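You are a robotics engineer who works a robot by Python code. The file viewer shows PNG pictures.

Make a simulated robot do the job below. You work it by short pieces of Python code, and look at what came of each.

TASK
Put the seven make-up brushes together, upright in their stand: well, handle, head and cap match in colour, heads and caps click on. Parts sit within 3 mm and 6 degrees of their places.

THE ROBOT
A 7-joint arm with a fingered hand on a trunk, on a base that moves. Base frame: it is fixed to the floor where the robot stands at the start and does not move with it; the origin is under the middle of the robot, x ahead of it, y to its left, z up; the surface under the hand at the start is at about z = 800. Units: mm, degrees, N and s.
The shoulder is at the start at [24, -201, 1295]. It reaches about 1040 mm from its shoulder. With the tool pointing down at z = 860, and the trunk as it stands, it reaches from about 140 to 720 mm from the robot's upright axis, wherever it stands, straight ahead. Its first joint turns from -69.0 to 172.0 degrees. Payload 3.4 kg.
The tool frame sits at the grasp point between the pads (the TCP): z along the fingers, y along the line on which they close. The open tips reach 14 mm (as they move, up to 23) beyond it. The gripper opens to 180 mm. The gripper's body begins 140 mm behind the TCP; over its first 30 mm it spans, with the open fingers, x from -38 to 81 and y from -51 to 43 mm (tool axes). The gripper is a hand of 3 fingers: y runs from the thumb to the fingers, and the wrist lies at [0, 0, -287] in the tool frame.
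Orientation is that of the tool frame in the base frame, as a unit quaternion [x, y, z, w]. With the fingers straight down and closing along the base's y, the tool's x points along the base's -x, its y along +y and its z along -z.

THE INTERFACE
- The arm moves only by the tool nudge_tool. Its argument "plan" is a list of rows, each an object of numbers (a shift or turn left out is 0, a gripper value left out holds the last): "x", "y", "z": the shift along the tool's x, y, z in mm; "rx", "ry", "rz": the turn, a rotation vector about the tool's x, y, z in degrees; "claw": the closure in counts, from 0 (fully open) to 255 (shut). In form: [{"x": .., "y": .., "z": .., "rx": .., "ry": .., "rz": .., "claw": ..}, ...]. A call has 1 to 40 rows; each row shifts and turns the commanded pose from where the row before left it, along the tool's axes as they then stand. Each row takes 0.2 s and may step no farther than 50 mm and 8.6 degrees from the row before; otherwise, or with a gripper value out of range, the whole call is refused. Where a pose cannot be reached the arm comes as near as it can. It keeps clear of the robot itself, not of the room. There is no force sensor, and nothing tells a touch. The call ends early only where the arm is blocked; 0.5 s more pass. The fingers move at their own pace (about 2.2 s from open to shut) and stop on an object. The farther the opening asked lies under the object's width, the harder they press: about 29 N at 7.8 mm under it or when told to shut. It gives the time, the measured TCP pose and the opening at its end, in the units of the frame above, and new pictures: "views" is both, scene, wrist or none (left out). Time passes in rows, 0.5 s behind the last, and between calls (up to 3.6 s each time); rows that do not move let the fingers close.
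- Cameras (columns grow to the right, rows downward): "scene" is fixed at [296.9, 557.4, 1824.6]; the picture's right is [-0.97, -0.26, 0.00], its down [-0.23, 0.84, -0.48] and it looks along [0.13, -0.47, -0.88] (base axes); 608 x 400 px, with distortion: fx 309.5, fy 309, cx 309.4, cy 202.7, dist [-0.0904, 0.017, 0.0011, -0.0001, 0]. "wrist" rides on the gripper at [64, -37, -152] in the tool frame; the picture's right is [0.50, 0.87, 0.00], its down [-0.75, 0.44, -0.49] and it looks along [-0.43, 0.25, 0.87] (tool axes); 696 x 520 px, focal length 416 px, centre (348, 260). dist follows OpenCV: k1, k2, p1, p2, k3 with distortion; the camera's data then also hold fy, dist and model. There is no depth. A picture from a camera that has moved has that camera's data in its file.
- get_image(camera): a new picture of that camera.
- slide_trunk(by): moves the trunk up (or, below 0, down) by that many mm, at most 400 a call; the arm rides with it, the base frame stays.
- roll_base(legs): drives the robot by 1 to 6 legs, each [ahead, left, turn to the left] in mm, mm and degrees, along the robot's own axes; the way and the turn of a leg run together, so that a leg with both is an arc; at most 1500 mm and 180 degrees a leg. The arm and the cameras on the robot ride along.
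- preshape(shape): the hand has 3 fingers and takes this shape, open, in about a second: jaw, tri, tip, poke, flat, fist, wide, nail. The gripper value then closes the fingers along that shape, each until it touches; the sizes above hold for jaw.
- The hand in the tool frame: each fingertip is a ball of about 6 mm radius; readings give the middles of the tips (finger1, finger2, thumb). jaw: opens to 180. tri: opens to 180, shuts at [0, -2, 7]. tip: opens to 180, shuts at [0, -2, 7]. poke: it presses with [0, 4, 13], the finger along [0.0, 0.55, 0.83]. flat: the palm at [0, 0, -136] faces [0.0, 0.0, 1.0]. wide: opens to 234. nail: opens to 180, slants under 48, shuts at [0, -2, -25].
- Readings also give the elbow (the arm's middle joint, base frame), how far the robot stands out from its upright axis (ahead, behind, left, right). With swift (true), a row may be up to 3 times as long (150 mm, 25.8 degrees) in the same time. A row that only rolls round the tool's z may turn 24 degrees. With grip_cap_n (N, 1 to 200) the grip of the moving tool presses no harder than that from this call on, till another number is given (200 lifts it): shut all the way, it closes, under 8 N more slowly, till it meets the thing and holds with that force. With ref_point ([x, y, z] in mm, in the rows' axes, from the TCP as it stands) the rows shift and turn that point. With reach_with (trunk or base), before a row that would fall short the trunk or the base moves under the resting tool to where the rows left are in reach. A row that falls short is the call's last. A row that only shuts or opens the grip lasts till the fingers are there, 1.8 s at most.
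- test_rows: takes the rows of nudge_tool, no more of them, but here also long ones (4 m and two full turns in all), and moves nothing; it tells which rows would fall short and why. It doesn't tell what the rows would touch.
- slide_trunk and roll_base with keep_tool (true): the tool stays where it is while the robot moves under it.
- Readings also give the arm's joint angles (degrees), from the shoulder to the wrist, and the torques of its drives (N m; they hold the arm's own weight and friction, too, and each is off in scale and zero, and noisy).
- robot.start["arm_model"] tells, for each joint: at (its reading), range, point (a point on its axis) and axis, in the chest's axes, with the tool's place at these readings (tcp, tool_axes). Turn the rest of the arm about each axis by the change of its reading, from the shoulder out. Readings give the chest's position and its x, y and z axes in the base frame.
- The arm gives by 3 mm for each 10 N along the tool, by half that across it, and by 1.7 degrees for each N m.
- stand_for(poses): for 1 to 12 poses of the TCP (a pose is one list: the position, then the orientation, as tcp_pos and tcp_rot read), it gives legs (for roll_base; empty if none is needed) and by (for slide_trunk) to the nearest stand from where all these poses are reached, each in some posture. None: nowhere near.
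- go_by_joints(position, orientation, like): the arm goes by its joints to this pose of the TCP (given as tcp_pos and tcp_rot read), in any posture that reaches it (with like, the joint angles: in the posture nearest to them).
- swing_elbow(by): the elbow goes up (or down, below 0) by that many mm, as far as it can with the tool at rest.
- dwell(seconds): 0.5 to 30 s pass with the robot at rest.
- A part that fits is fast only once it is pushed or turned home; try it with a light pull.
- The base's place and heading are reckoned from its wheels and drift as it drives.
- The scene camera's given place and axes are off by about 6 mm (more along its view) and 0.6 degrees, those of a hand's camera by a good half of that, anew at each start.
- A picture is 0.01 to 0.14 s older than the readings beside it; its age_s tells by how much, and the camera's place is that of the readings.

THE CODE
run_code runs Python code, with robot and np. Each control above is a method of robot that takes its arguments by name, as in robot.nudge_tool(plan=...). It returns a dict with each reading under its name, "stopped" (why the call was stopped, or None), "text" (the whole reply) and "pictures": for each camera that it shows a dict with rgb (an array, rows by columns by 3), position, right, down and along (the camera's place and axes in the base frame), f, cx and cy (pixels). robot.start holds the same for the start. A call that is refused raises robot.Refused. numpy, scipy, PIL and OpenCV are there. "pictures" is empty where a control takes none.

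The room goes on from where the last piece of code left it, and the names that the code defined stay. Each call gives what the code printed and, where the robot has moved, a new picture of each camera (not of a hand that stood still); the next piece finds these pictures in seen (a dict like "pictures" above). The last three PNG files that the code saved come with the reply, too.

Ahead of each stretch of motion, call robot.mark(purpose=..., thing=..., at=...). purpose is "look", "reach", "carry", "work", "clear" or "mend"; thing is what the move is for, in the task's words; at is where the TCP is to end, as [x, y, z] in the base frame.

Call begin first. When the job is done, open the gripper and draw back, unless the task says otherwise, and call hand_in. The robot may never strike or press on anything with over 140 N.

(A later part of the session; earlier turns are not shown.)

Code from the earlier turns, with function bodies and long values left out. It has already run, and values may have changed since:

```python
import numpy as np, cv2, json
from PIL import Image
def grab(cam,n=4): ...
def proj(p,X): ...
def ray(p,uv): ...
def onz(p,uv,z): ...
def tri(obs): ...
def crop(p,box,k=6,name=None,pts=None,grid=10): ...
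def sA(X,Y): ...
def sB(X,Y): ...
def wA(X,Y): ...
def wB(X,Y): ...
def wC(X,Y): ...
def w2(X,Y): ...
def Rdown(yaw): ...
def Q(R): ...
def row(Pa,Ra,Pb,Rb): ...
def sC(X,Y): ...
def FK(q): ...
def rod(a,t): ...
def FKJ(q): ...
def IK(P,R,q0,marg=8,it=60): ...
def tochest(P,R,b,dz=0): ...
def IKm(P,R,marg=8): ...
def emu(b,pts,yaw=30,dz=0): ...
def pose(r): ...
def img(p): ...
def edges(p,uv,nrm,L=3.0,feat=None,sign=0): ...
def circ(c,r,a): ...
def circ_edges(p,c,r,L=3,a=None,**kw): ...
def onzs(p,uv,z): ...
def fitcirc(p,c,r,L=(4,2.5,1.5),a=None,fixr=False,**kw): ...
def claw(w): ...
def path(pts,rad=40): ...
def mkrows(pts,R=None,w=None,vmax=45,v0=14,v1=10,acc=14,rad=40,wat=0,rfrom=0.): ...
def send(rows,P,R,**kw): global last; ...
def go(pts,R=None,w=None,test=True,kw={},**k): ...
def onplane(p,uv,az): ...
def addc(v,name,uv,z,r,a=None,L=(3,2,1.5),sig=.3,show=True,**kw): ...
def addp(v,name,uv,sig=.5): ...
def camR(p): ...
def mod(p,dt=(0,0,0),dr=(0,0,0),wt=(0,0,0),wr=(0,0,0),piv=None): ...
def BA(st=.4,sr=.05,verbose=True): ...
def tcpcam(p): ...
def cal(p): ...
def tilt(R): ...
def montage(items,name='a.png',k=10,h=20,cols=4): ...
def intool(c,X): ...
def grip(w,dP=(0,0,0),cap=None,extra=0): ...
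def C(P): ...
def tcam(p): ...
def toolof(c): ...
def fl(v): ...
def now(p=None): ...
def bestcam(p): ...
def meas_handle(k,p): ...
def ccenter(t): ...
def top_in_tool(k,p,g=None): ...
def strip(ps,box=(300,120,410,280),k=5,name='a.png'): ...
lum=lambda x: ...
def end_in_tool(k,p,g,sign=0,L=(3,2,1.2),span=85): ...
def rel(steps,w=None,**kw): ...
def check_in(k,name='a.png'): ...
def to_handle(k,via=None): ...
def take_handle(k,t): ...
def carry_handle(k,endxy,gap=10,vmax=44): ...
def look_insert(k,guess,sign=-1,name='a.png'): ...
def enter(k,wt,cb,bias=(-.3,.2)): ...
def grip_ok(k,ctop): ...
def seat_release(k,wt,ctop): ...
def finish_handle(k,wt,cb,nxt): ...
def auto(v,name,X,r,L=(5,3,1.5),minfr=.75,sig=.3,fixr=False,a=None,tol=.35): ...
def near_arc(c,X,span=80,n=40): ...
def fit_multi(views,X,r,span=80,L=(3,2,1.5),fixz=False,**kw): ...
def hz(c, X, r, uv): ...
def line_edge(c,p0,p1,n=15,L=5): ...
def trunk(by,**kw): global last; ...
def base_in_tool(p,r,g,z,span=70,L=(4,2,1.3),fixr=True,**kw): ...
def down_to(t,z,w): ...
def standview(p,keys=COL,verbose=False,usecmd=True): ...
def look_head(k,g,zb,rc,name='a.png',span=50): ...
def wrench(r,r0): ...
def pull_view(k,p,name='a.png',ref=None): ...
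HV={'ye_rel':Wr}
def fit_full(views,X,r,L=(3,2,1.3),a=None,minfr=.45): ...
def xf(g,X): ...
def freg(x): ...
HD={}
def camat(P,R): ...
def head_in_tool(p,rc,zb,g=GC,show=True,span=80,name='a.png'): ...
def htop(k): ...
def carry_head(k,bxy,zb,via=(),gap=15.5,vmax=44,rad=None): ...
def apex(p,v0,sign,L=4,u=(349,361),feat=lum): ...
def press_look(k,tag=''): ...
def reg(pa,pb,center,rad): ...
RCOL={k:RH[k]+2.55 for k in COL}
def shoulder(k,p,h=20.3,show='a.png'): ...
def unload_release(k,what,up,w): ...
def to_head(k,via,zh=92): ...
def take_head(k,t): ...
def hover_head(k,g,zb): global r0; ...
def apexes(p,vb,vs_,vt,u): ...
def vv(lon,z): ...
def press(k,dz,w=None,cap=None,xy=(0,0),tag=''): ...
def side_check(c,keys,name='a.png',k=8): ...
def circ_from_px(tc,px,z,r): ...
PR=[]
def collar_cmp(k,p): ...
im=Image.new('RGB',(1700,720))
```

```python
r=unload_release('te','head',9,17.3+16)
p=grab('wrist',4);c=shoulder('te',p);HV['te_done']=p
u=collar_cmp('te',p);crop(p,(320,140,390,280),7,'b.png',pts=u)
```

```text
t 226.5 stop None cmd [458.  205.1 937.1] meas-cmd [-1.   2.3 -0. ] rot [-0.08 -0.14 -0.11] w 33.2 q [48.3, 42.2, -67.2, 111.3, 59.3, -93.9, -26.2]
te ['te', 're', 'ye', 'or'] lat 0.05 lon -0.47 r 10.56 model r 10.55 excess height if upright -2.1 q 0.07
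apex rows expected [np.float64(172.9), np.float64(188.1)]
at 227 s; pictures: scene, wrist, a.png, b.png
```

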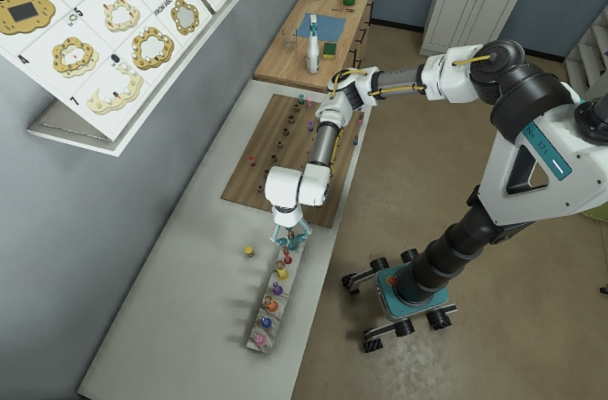

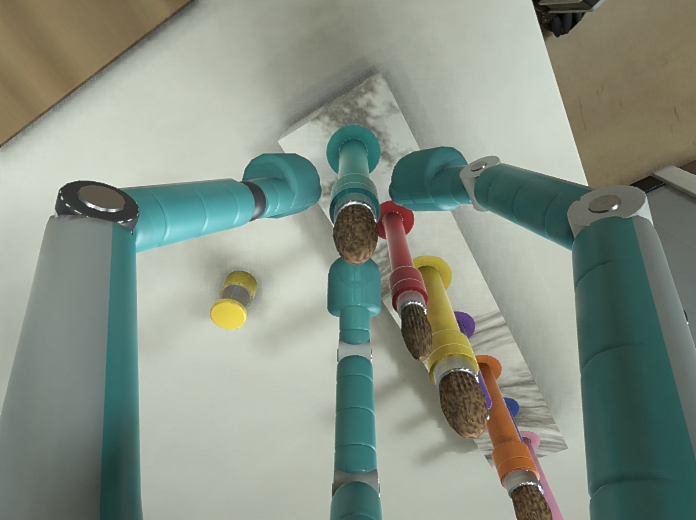

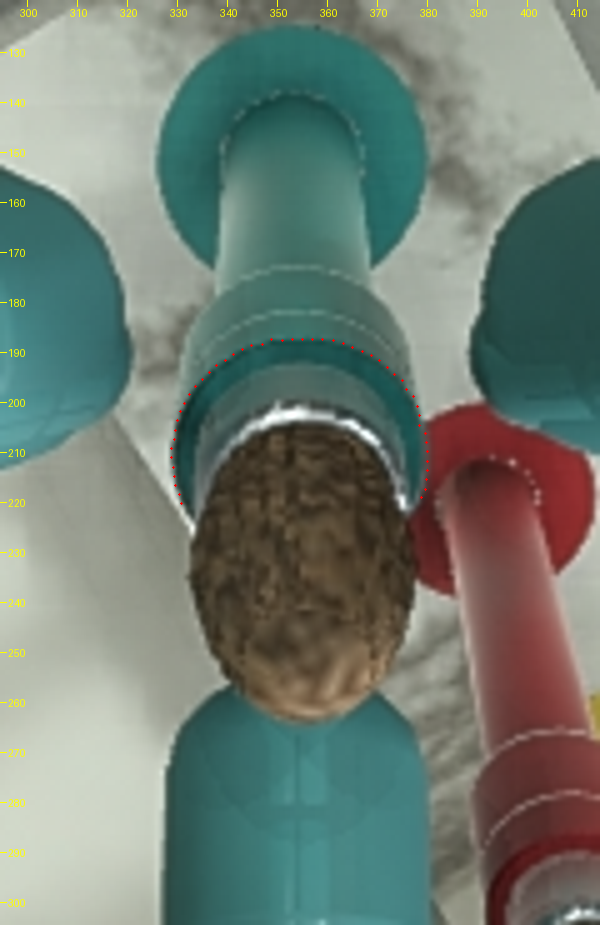

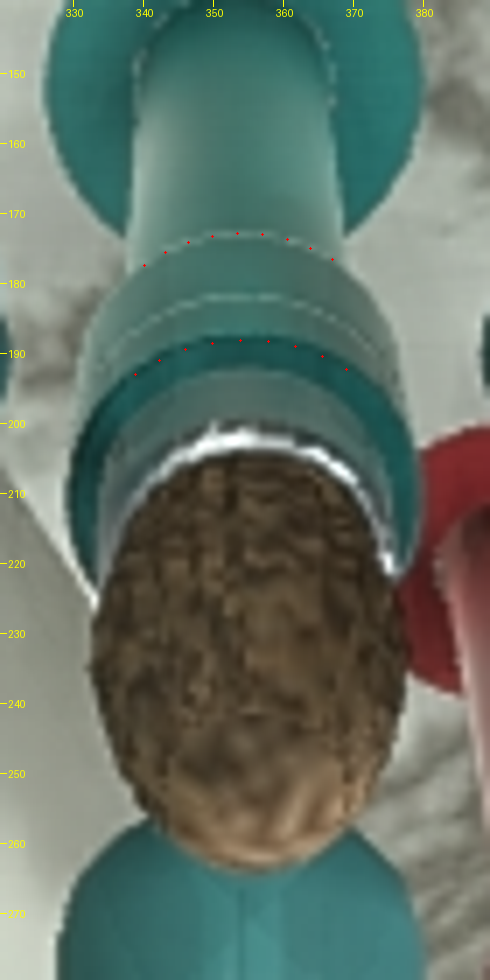

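```python
print(HD['bl'],HD['pi'],HD['pu'])
t=to_head('bl',[[455,20,975],[405,-170,945]])
```

```text
[ 334.17043577 -314.6039373   808.63592416] [ 335.57479894 -442.11110943  808.63592416] [ 354.91199123 -528.64743036  800.63592416]
t 230.5 stop None cmd [ 335.8 -315.   899.2] meas-cmd [-3.1  1.4  1.5] rot [-0.08 -0.14 -0.11] w 38.6 q [22.3, 111.8, -92.7, 128.0, 50.6, -25.7, -46.9]
bl base [ 337.3 -314.9  808.6] r 8.96 shoulder [ 337.3 -315.3  828.9] 9.23 model 9.25 in tool [-1.82 -1.67 91.63] [-1.68 -2.04 71.33]
at 230 s; pictures: scene, wrist, a.png
```

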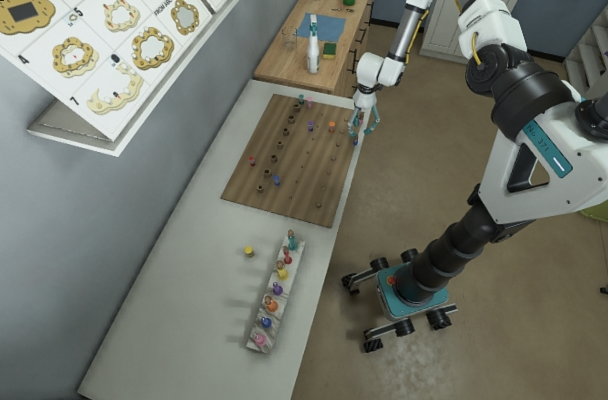

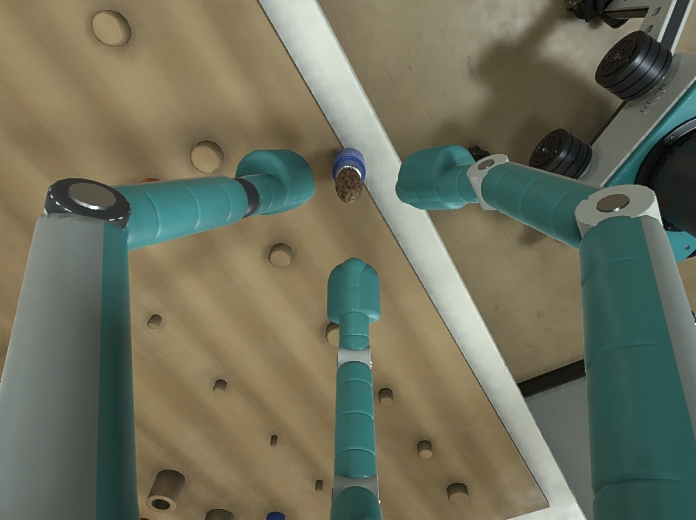

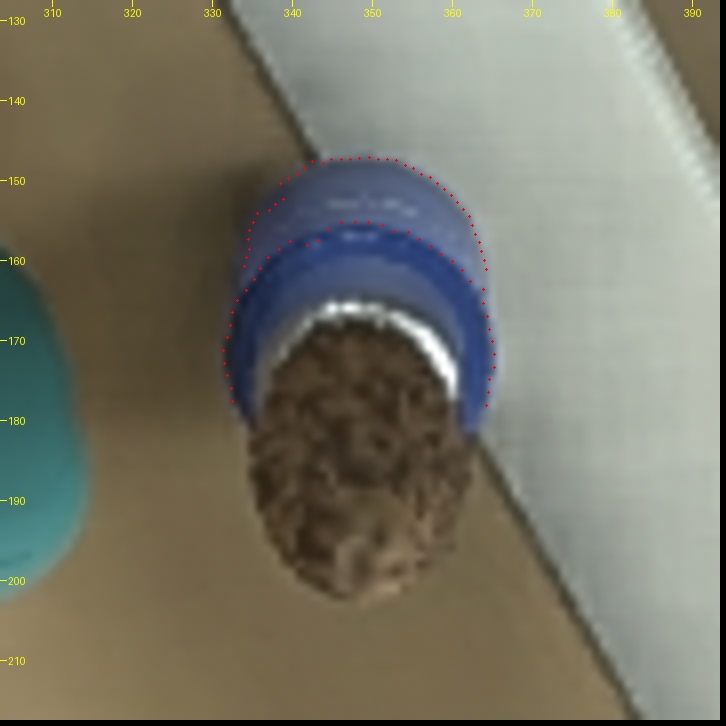

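```python
HD['bl']=np.array([337.3,-315.1,808.636])
Xb,zb=take_head('bl',t);print(Xb,zb)
```

```text
t 232.0 stop None cmd [ 338.6 -315.2  839.9] meas-cmd [-3.6  2.8  1.2] rot [ 0.03 -0.11 -0.11] w 31.1 q [23.3, 103.2, -97.4, 120.2, 42.8, -23.8, -40.2]
z by camera 32.0 by reading 31.7
base [ 0.73 -0.44 32.07] 0.09 shoulder [ 1.16 -0.47 11.77] r 9.13 0.05
offset [ 0.34 -0.16 -0.23]
t 233.5 stop None cmd [ 338.6 -315.2  839.9] meas-cmd [-3.5  2.7  1.1] rot [-0.08 -0.14 -0.11] w 14.4 q [23.3, 103.2, -97.4, 120.2, 42.7, -23.8, -40.1]
tips [[10.0, 4.7, 6.0], [-8.7, 5.0, 6.5], [-0.6, -12.2, 6.3]]
(array([ 0.6, -1.1]), np.float64(11.1))
base [ 1.27 -2.09 32.07] 0.12 shoulder [ 1.51 -2.82 11.77] r 8.64 0.21
[ 1.26608291 -2.09456347 32.0651081 ] 32.06510809616301
at 233 s; pictures: scene, wrist, a.png
```

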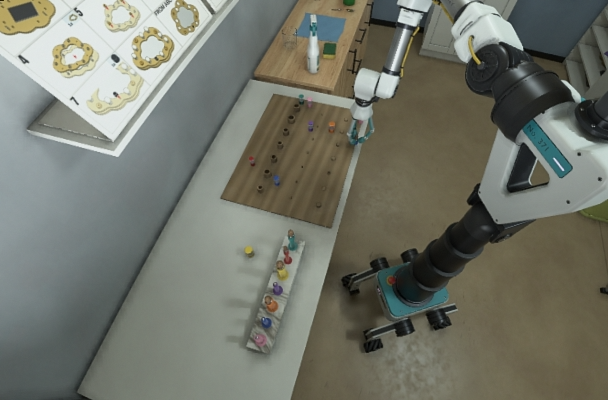

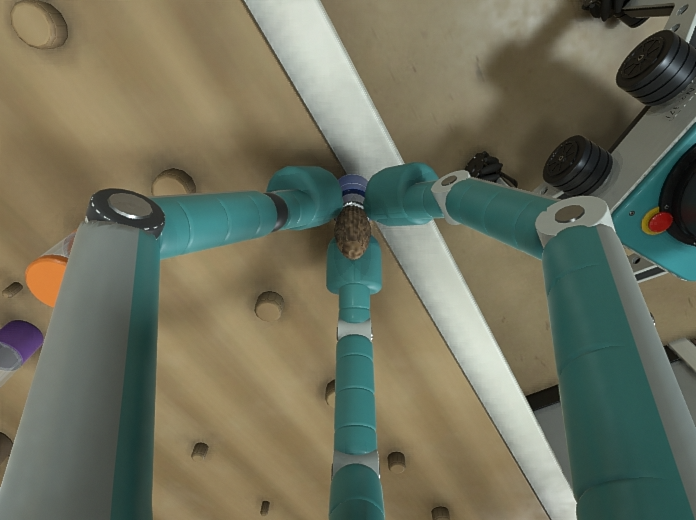

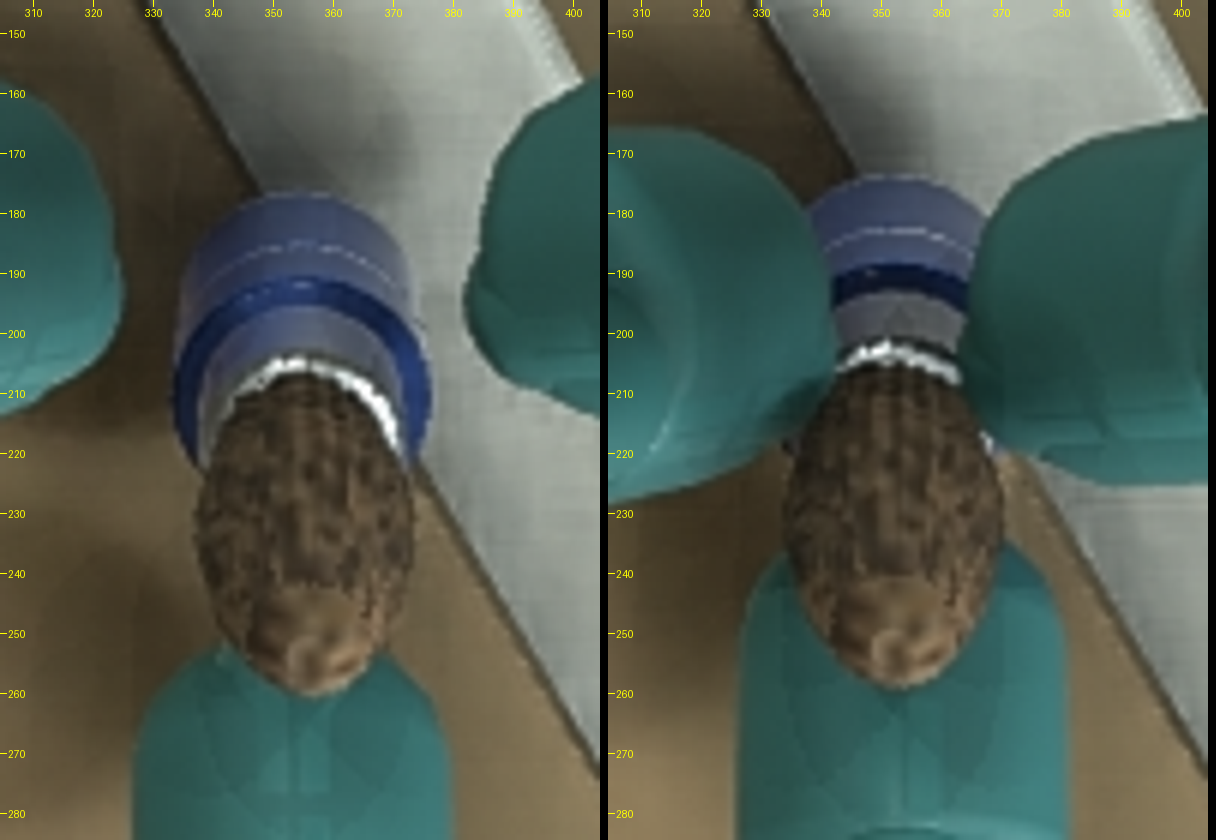

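```python
p0=now()
r=carry_head('bl',Xb[:2],zb,via=[[p0[0],p0[1],890],[425,-120,950],[462,130,1012],[462,452,1014]],rad=[30,80,90,16,16])
ht,Xt,Xb=hover_head('bl',Xb[:2],zb)
print(ht,Xt,Xb)
strip([HV['bl_g'],HV['bl_h']],(315,150,395,270),7,'c.png')
```

```text
t 239.4 stop None cmd [462.8 465.4 956.6] meas-cmd [-2.2  2.4  2.7] rot [-0.08 -0.14 -0.11] w 14.3 q [64.0, 4.3, -73.6, 66.1, 60.3, -91.5, -30.4]
wells ['or', 'bl'] tool-cmd [-1.29  0.85  1.7 ] tilt [0.11 0.02] handle top in tool [ 1.25 -2.07 47.87] base [ 2.17 -2.16 32.07] 0.12 diff [-0.92  0.1  15.8 ] [[10.0, 4.7, 6.0], [-8.7, 3.9, 7.1], [-0.6, -13.5, 7.8]]
top edge [ 1.29 -1.8  47.87] 0.07
[ 1.25259105 -2.06602822 47.86645831] [ 1.28995082 -1.80481053 47.86645831] [ 2.16945828 -2.16412825 32.0651081 ]
at 239 s; pictures: scene, wrist, b.png, a.png, c.png
```

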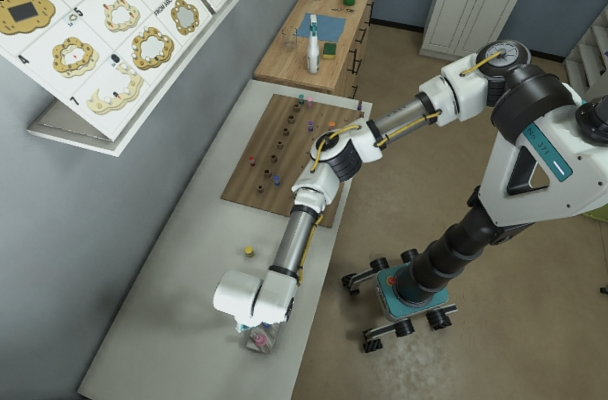

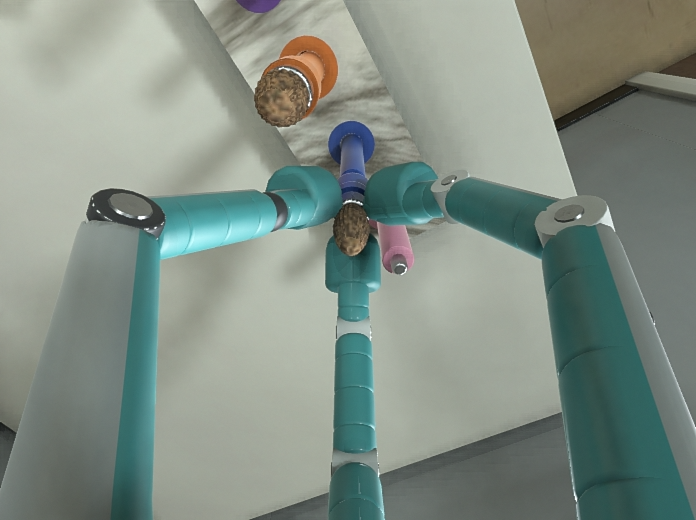

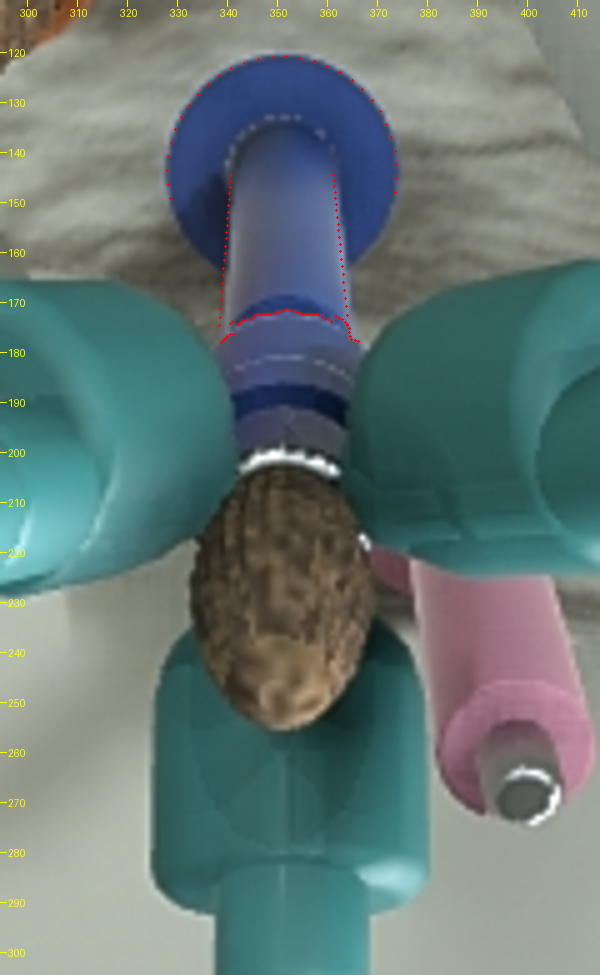

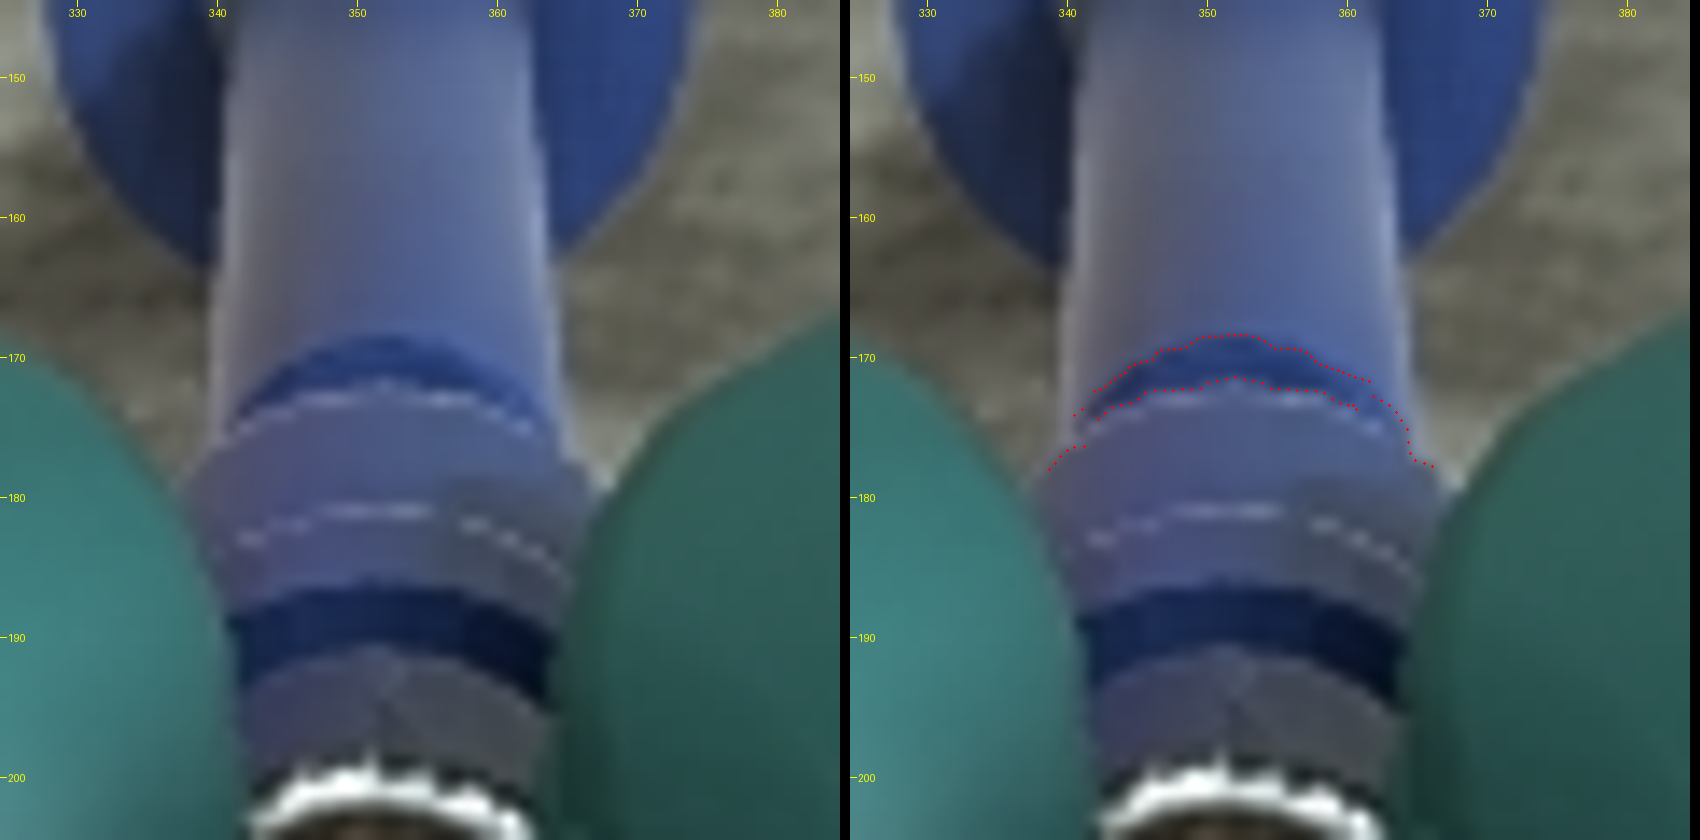

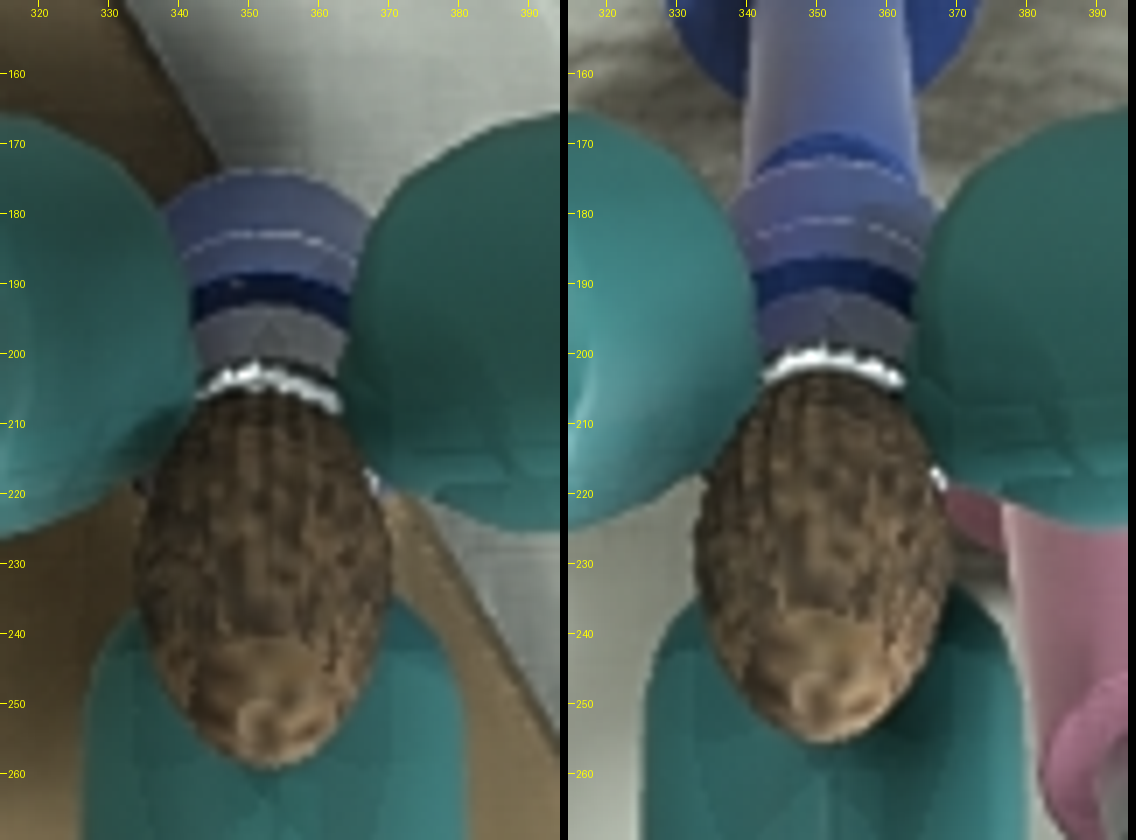

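```python
PR=[]
robot.mark(purpose='work',thing='blue head',at=fl(htop('bl')+[0,0,31]))
r=rel([(0,0,2.5),(0,0,2.5),(0,0,2.5),(0,0,2.2)])
p,ht=press_look('bl','lowered')
strip([HV['bl_h'],p],(315,140,395,270),7)
```

```text
t 240.6 stop None cmd [462.8 465.4 946.9] meas-cmd [-1.3  1.   3.8] rot [-0.08 -0.14 -0.11] w 13.6 q [63.4, 4.1, -73.8, 65.3, 59.9, -90.7, -30.8]
lowered top in tool [ 1.21 -1.11 39.61] give [-0.91  0.08  3.14] F [ 0.8 -0.9  3.7] w 13.6 tips (array([ 1.9, -2.5]), np.float64(11.2)) [7.  6.  7.8] 2
at 241 s; pictures: scene, wrist, a.png
```

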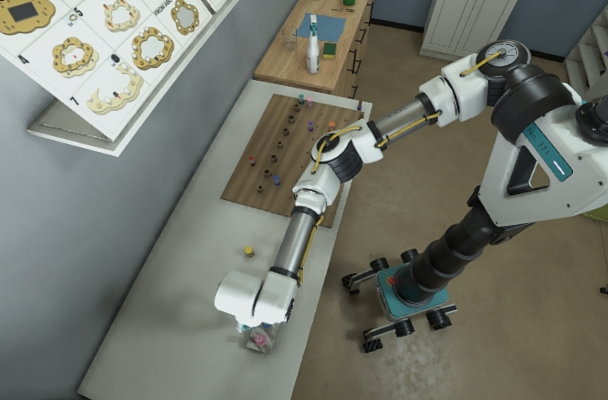

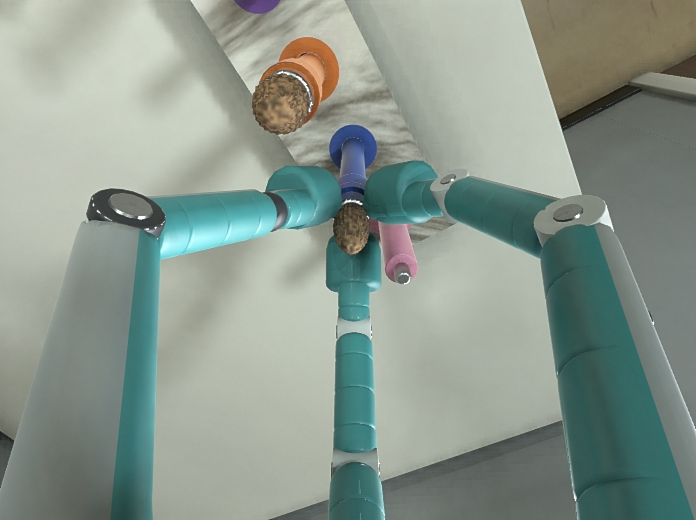

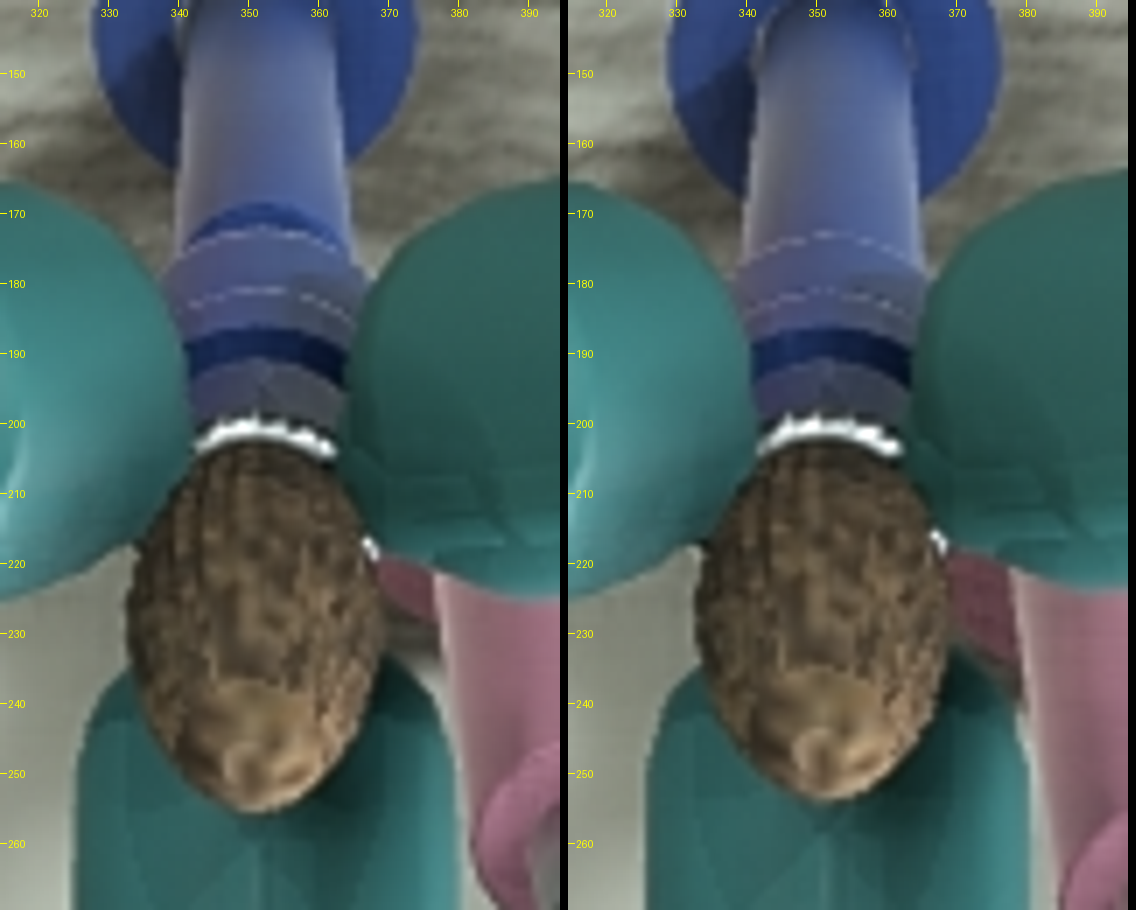

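```python
p,ht=press('bl',13,w=3.5,cap=18,xy=(0,.3),tag='press')
def cmp3(k):
    im=Image.new('RGB',(1700,720))
    for i,p in enumerate(PR[-3:]):
        u=collar_cmp(k,p);im.paste(crop(p,(330,150,378,210),11,pts=u),(i*565,0))
    im.save('b.png');strip(PR[-3:],(315,140,395,270),7)
cmp3('bl')
```

```text
t 242.3 stop None cmd [462.7 465.7 933.9] meas-cmd [-0.5  2.6  7.6] rot [ 0.03 -0.11 -0.11] w 14.7 q [63.0, 3.5, -74.2, 63.7, 59.5, -89.5, -31.6]
press top in tool [ 2.43 -1.43 30.06] give [0.15 0.54 6.6 ] F [ 0.6 -0.9 10.7] w 14.7 tips (array([ 1. , -1.7]), np.float64(9.6)) [5.6 5.1 6. ] 2
apex rows expected [np.float64(169.9), np.float64(183.9)]
apex rows expected [np.float64(173.5), np.float64(188.7)]
at 242 s; pictures: scene, wrist, b.png, a.png
```

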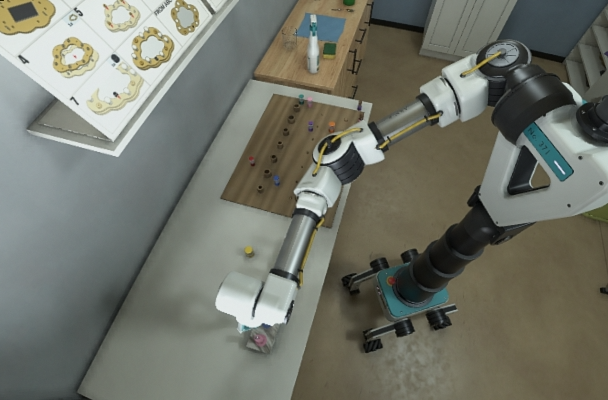

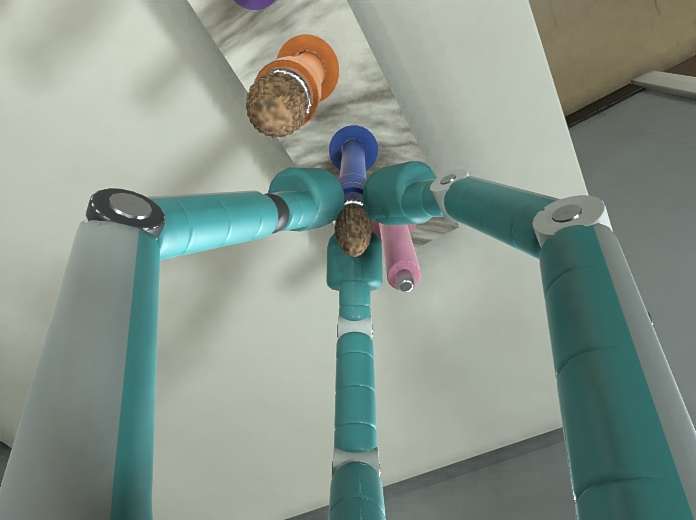

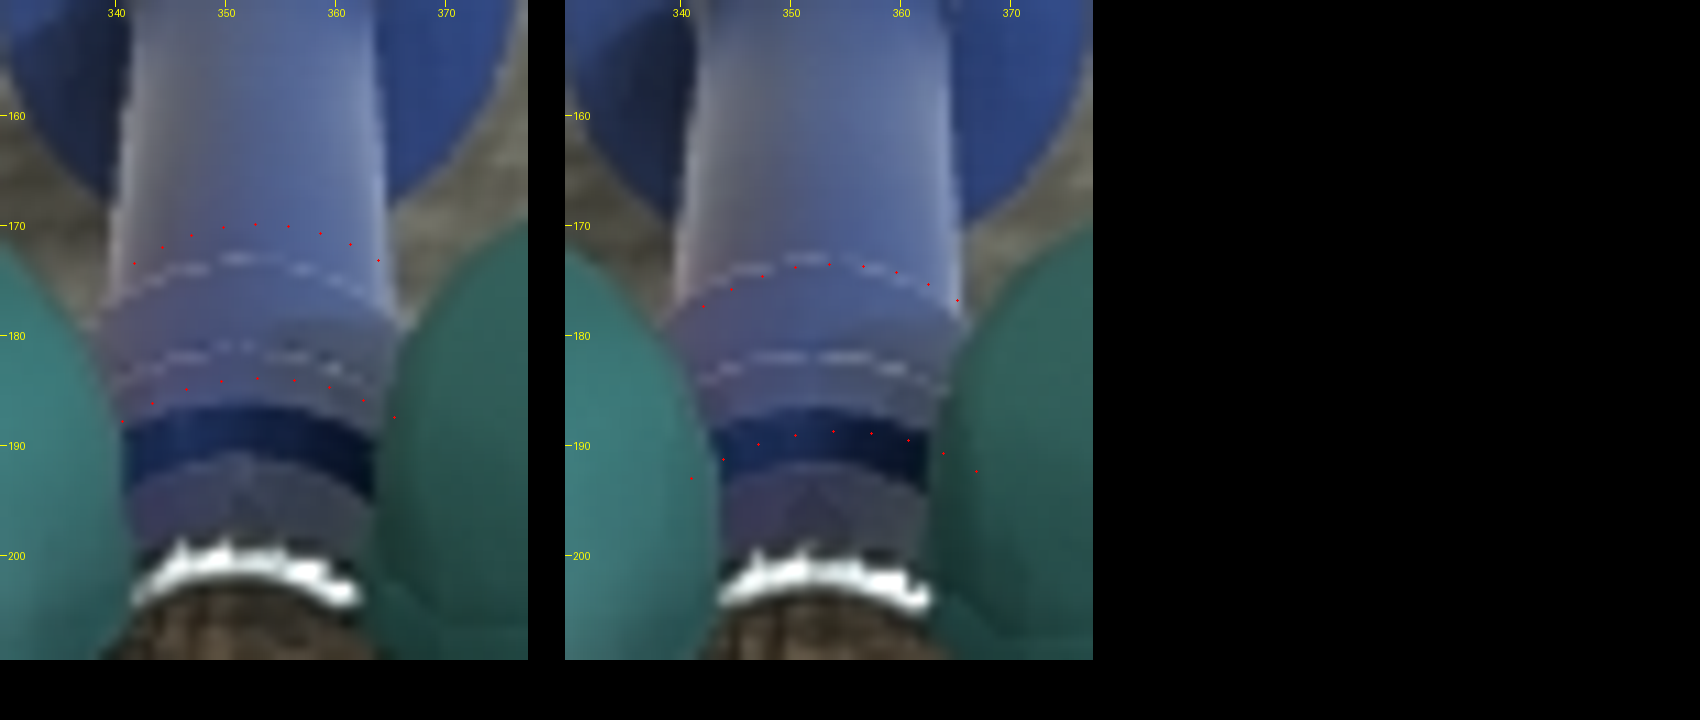

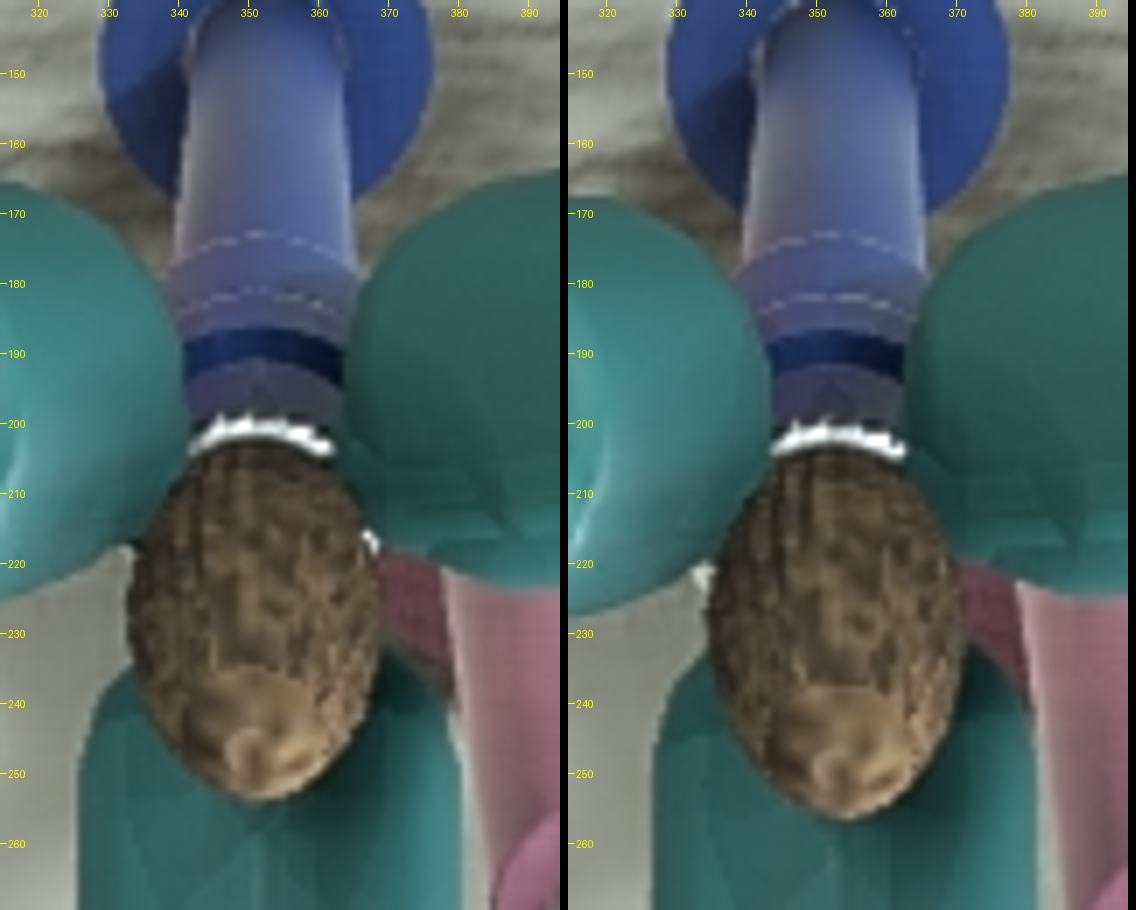

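```python
p,ht=press('bl',3.5,tag='press2');cmp3('bl')
```

```text
t 242.9 stop None cmd [462.7 465.7 930.4] meas-cmd [-0.7  3.1 10.7] rot [ 0.17 -0.19 -0.11] w 15.1 q [63.0, 3.4, -74.2, 63.4, 59.4, -89.3, -31.7]
press2 top in tool [ 2.56 -2.08 29.73] give [-0.06  1.13  9.79] F [ 0.2 -0.7 14.8] w 15.1 tips (array([ 1. , -1.7]), np.float64(9.6)) [5.6 5.1 6. ] 2
apex rows expected [np.float64(169.9), np.float64(183.9)]
apex rows expected [np.float64(173.6), np.float64(188.8)]
apex rows expected [np.float64(172.8), np.float64(188.1)]
at 243 s; pictures: scene, wrist, b.png, a.png
```

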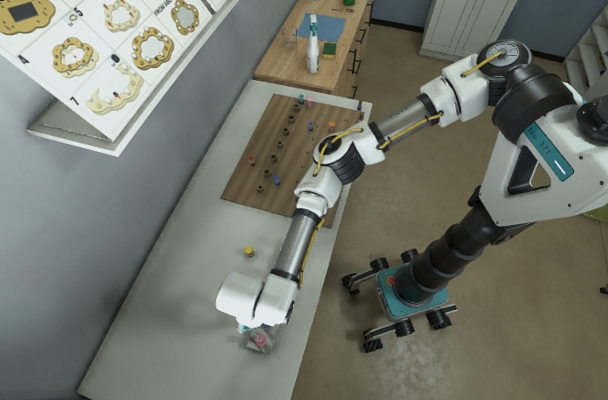

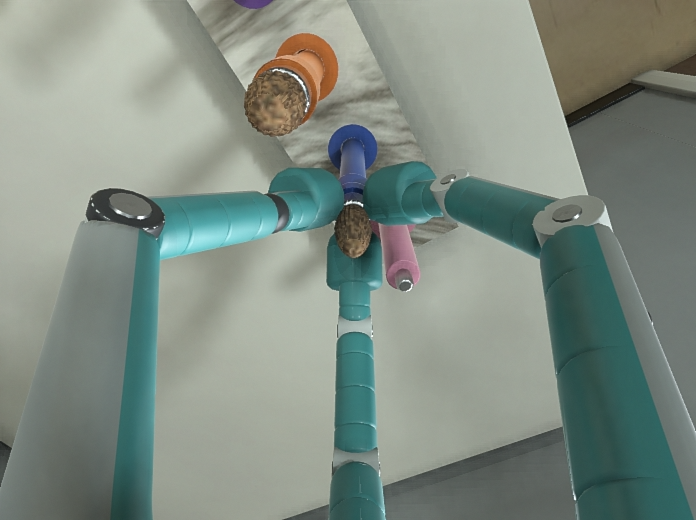

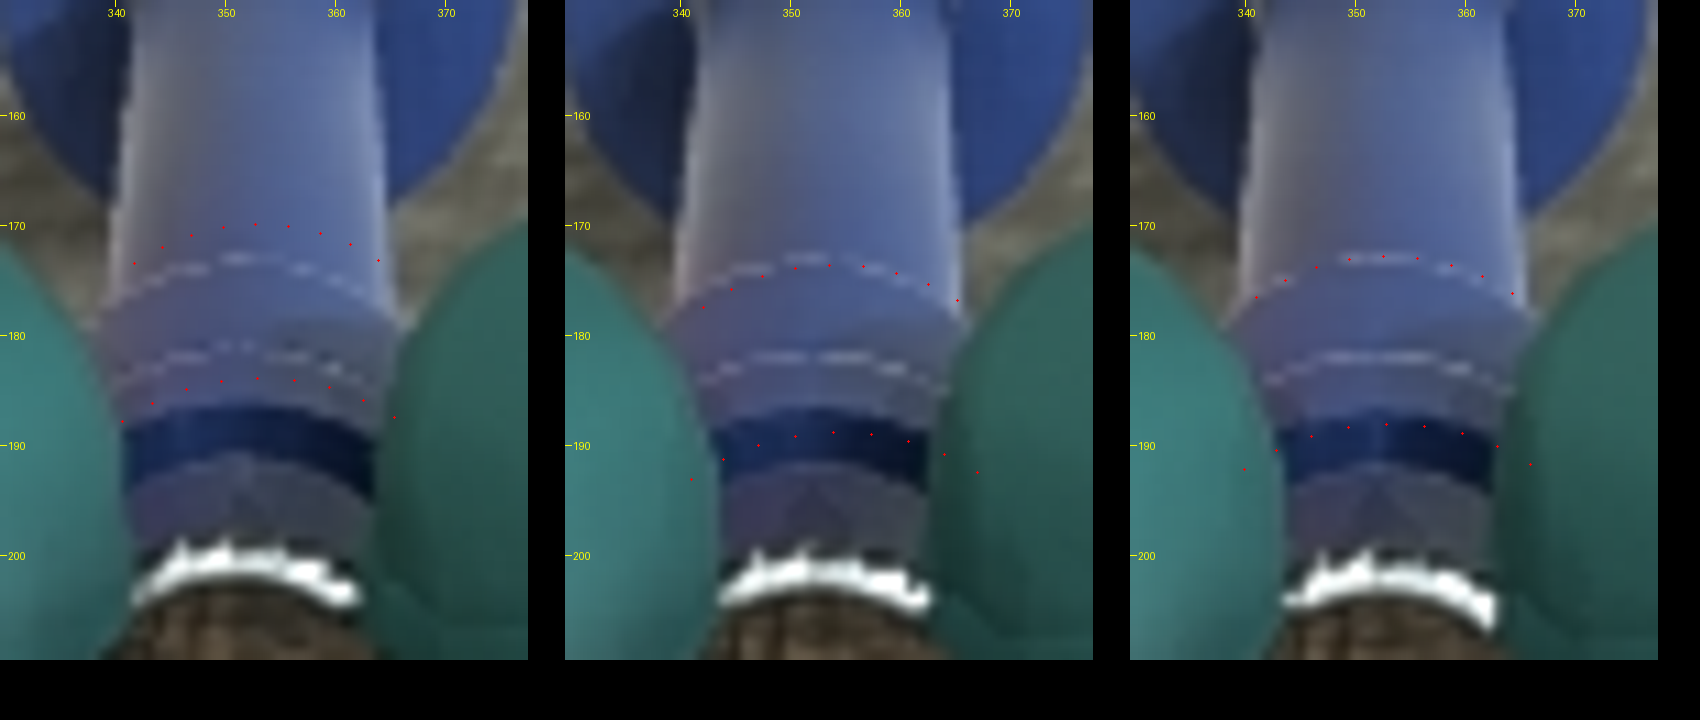

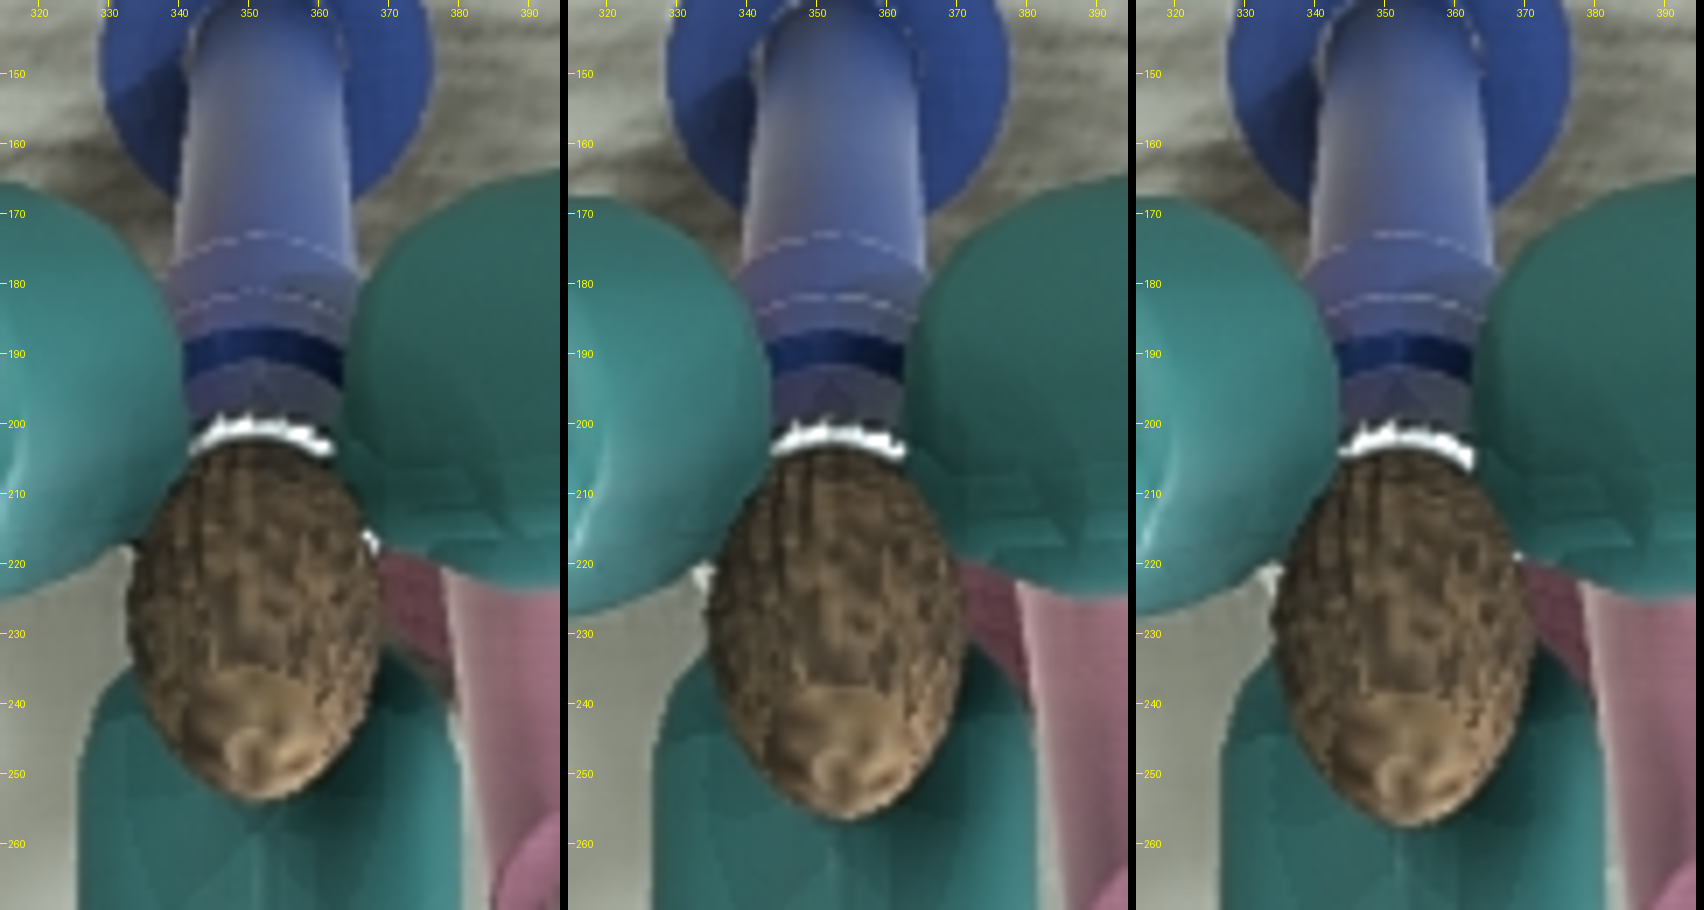

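```python
r=unload_release('bl','head',8.5,14.7+16)
p=grab('wrist',4);c=shoulder('bl',p);HV['bl_done']=p
u=collar_cmp('bl',p);crop(p,(320,140,390,280),7,'b.png',pts=u)
```

```text
t 244.4 stop None cmd [462.7 465.7 938.9] meas-cmd [-2.   1.   2.5] rot [-0.03  0.11 -0.11] w 31.6 q [62.8, 3.7, -74.1, 64.3, 59.4, -89.8, -31.2]
bl ['or', 'bl'] lat 0.22 lon -0.34 r 9.16 model r 9.25 excess height if upright -1.8 q 0.08
apex rows expected [np.float64(176.3), np.float64(191.5)]
at 244 s; pictures: scene, wrist, a.png, b.png
```

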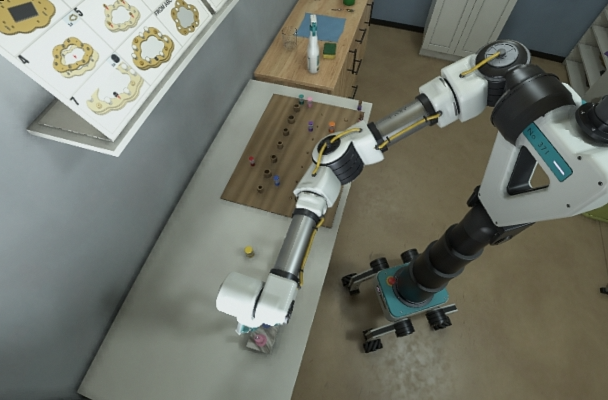

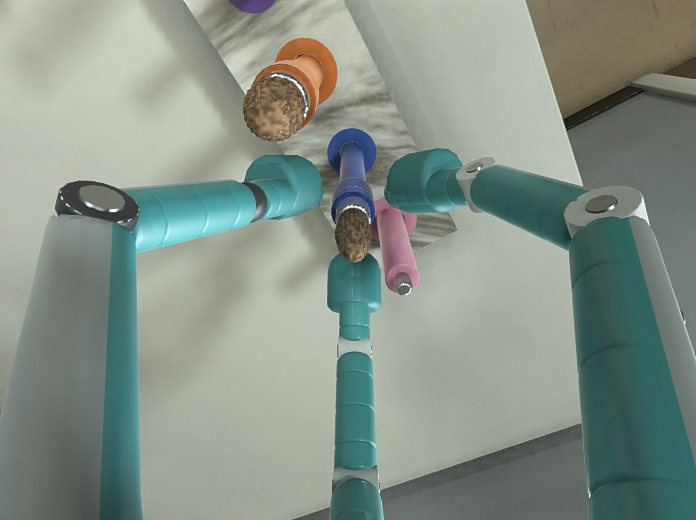

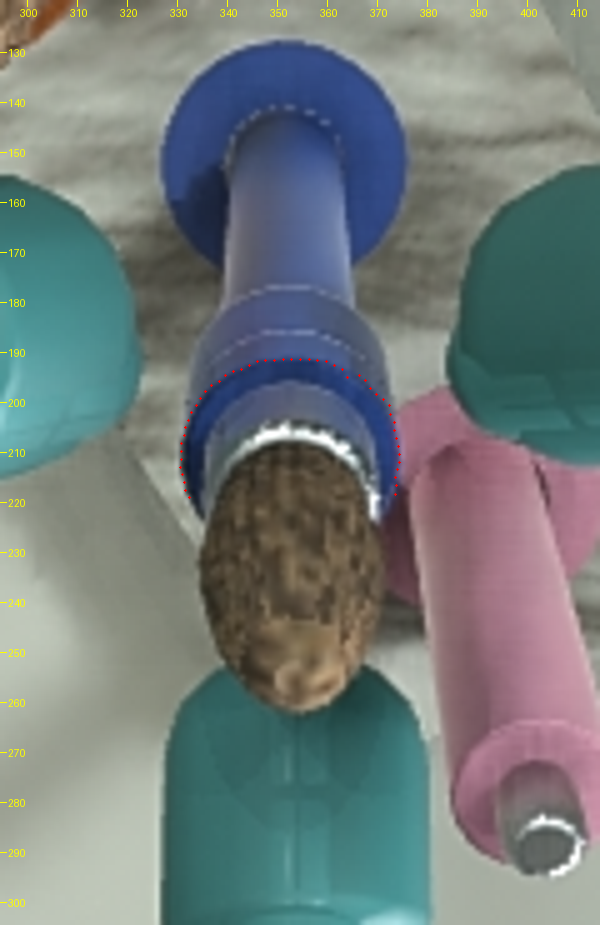

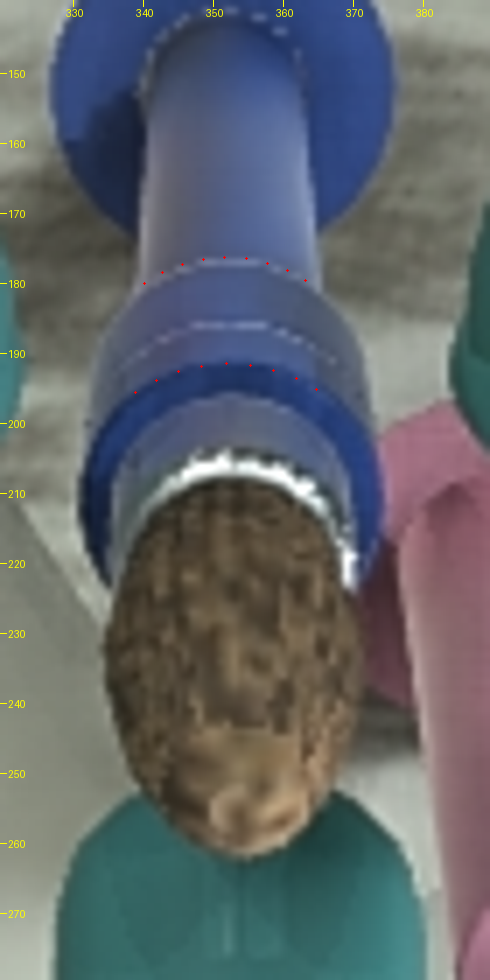

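```python
t=to_head('pi',[[458,140,1005],[420,-150,950]])
```

```text
t 250.4 stop None cmd [ 337.2 -442.5  899.2] meas-cmd [-2.6  2.7  0.2] rot [ 0.11  0.03 -0.11] w 43.8 q [20.1, 113.7, -94.3, 114.0, 85.6, -16.0, -85.4]
pi base [ 342.1 -439.4  808.6] r 14.31 shoulder [ 341.1 -439.3  828.9] 11.13 model 11.169999999999998 in tool [-7.27 -0.78 91.15] [-6.42 -0.19 70.85]
at 250 s; pictures: scene, wrist, a.png
```

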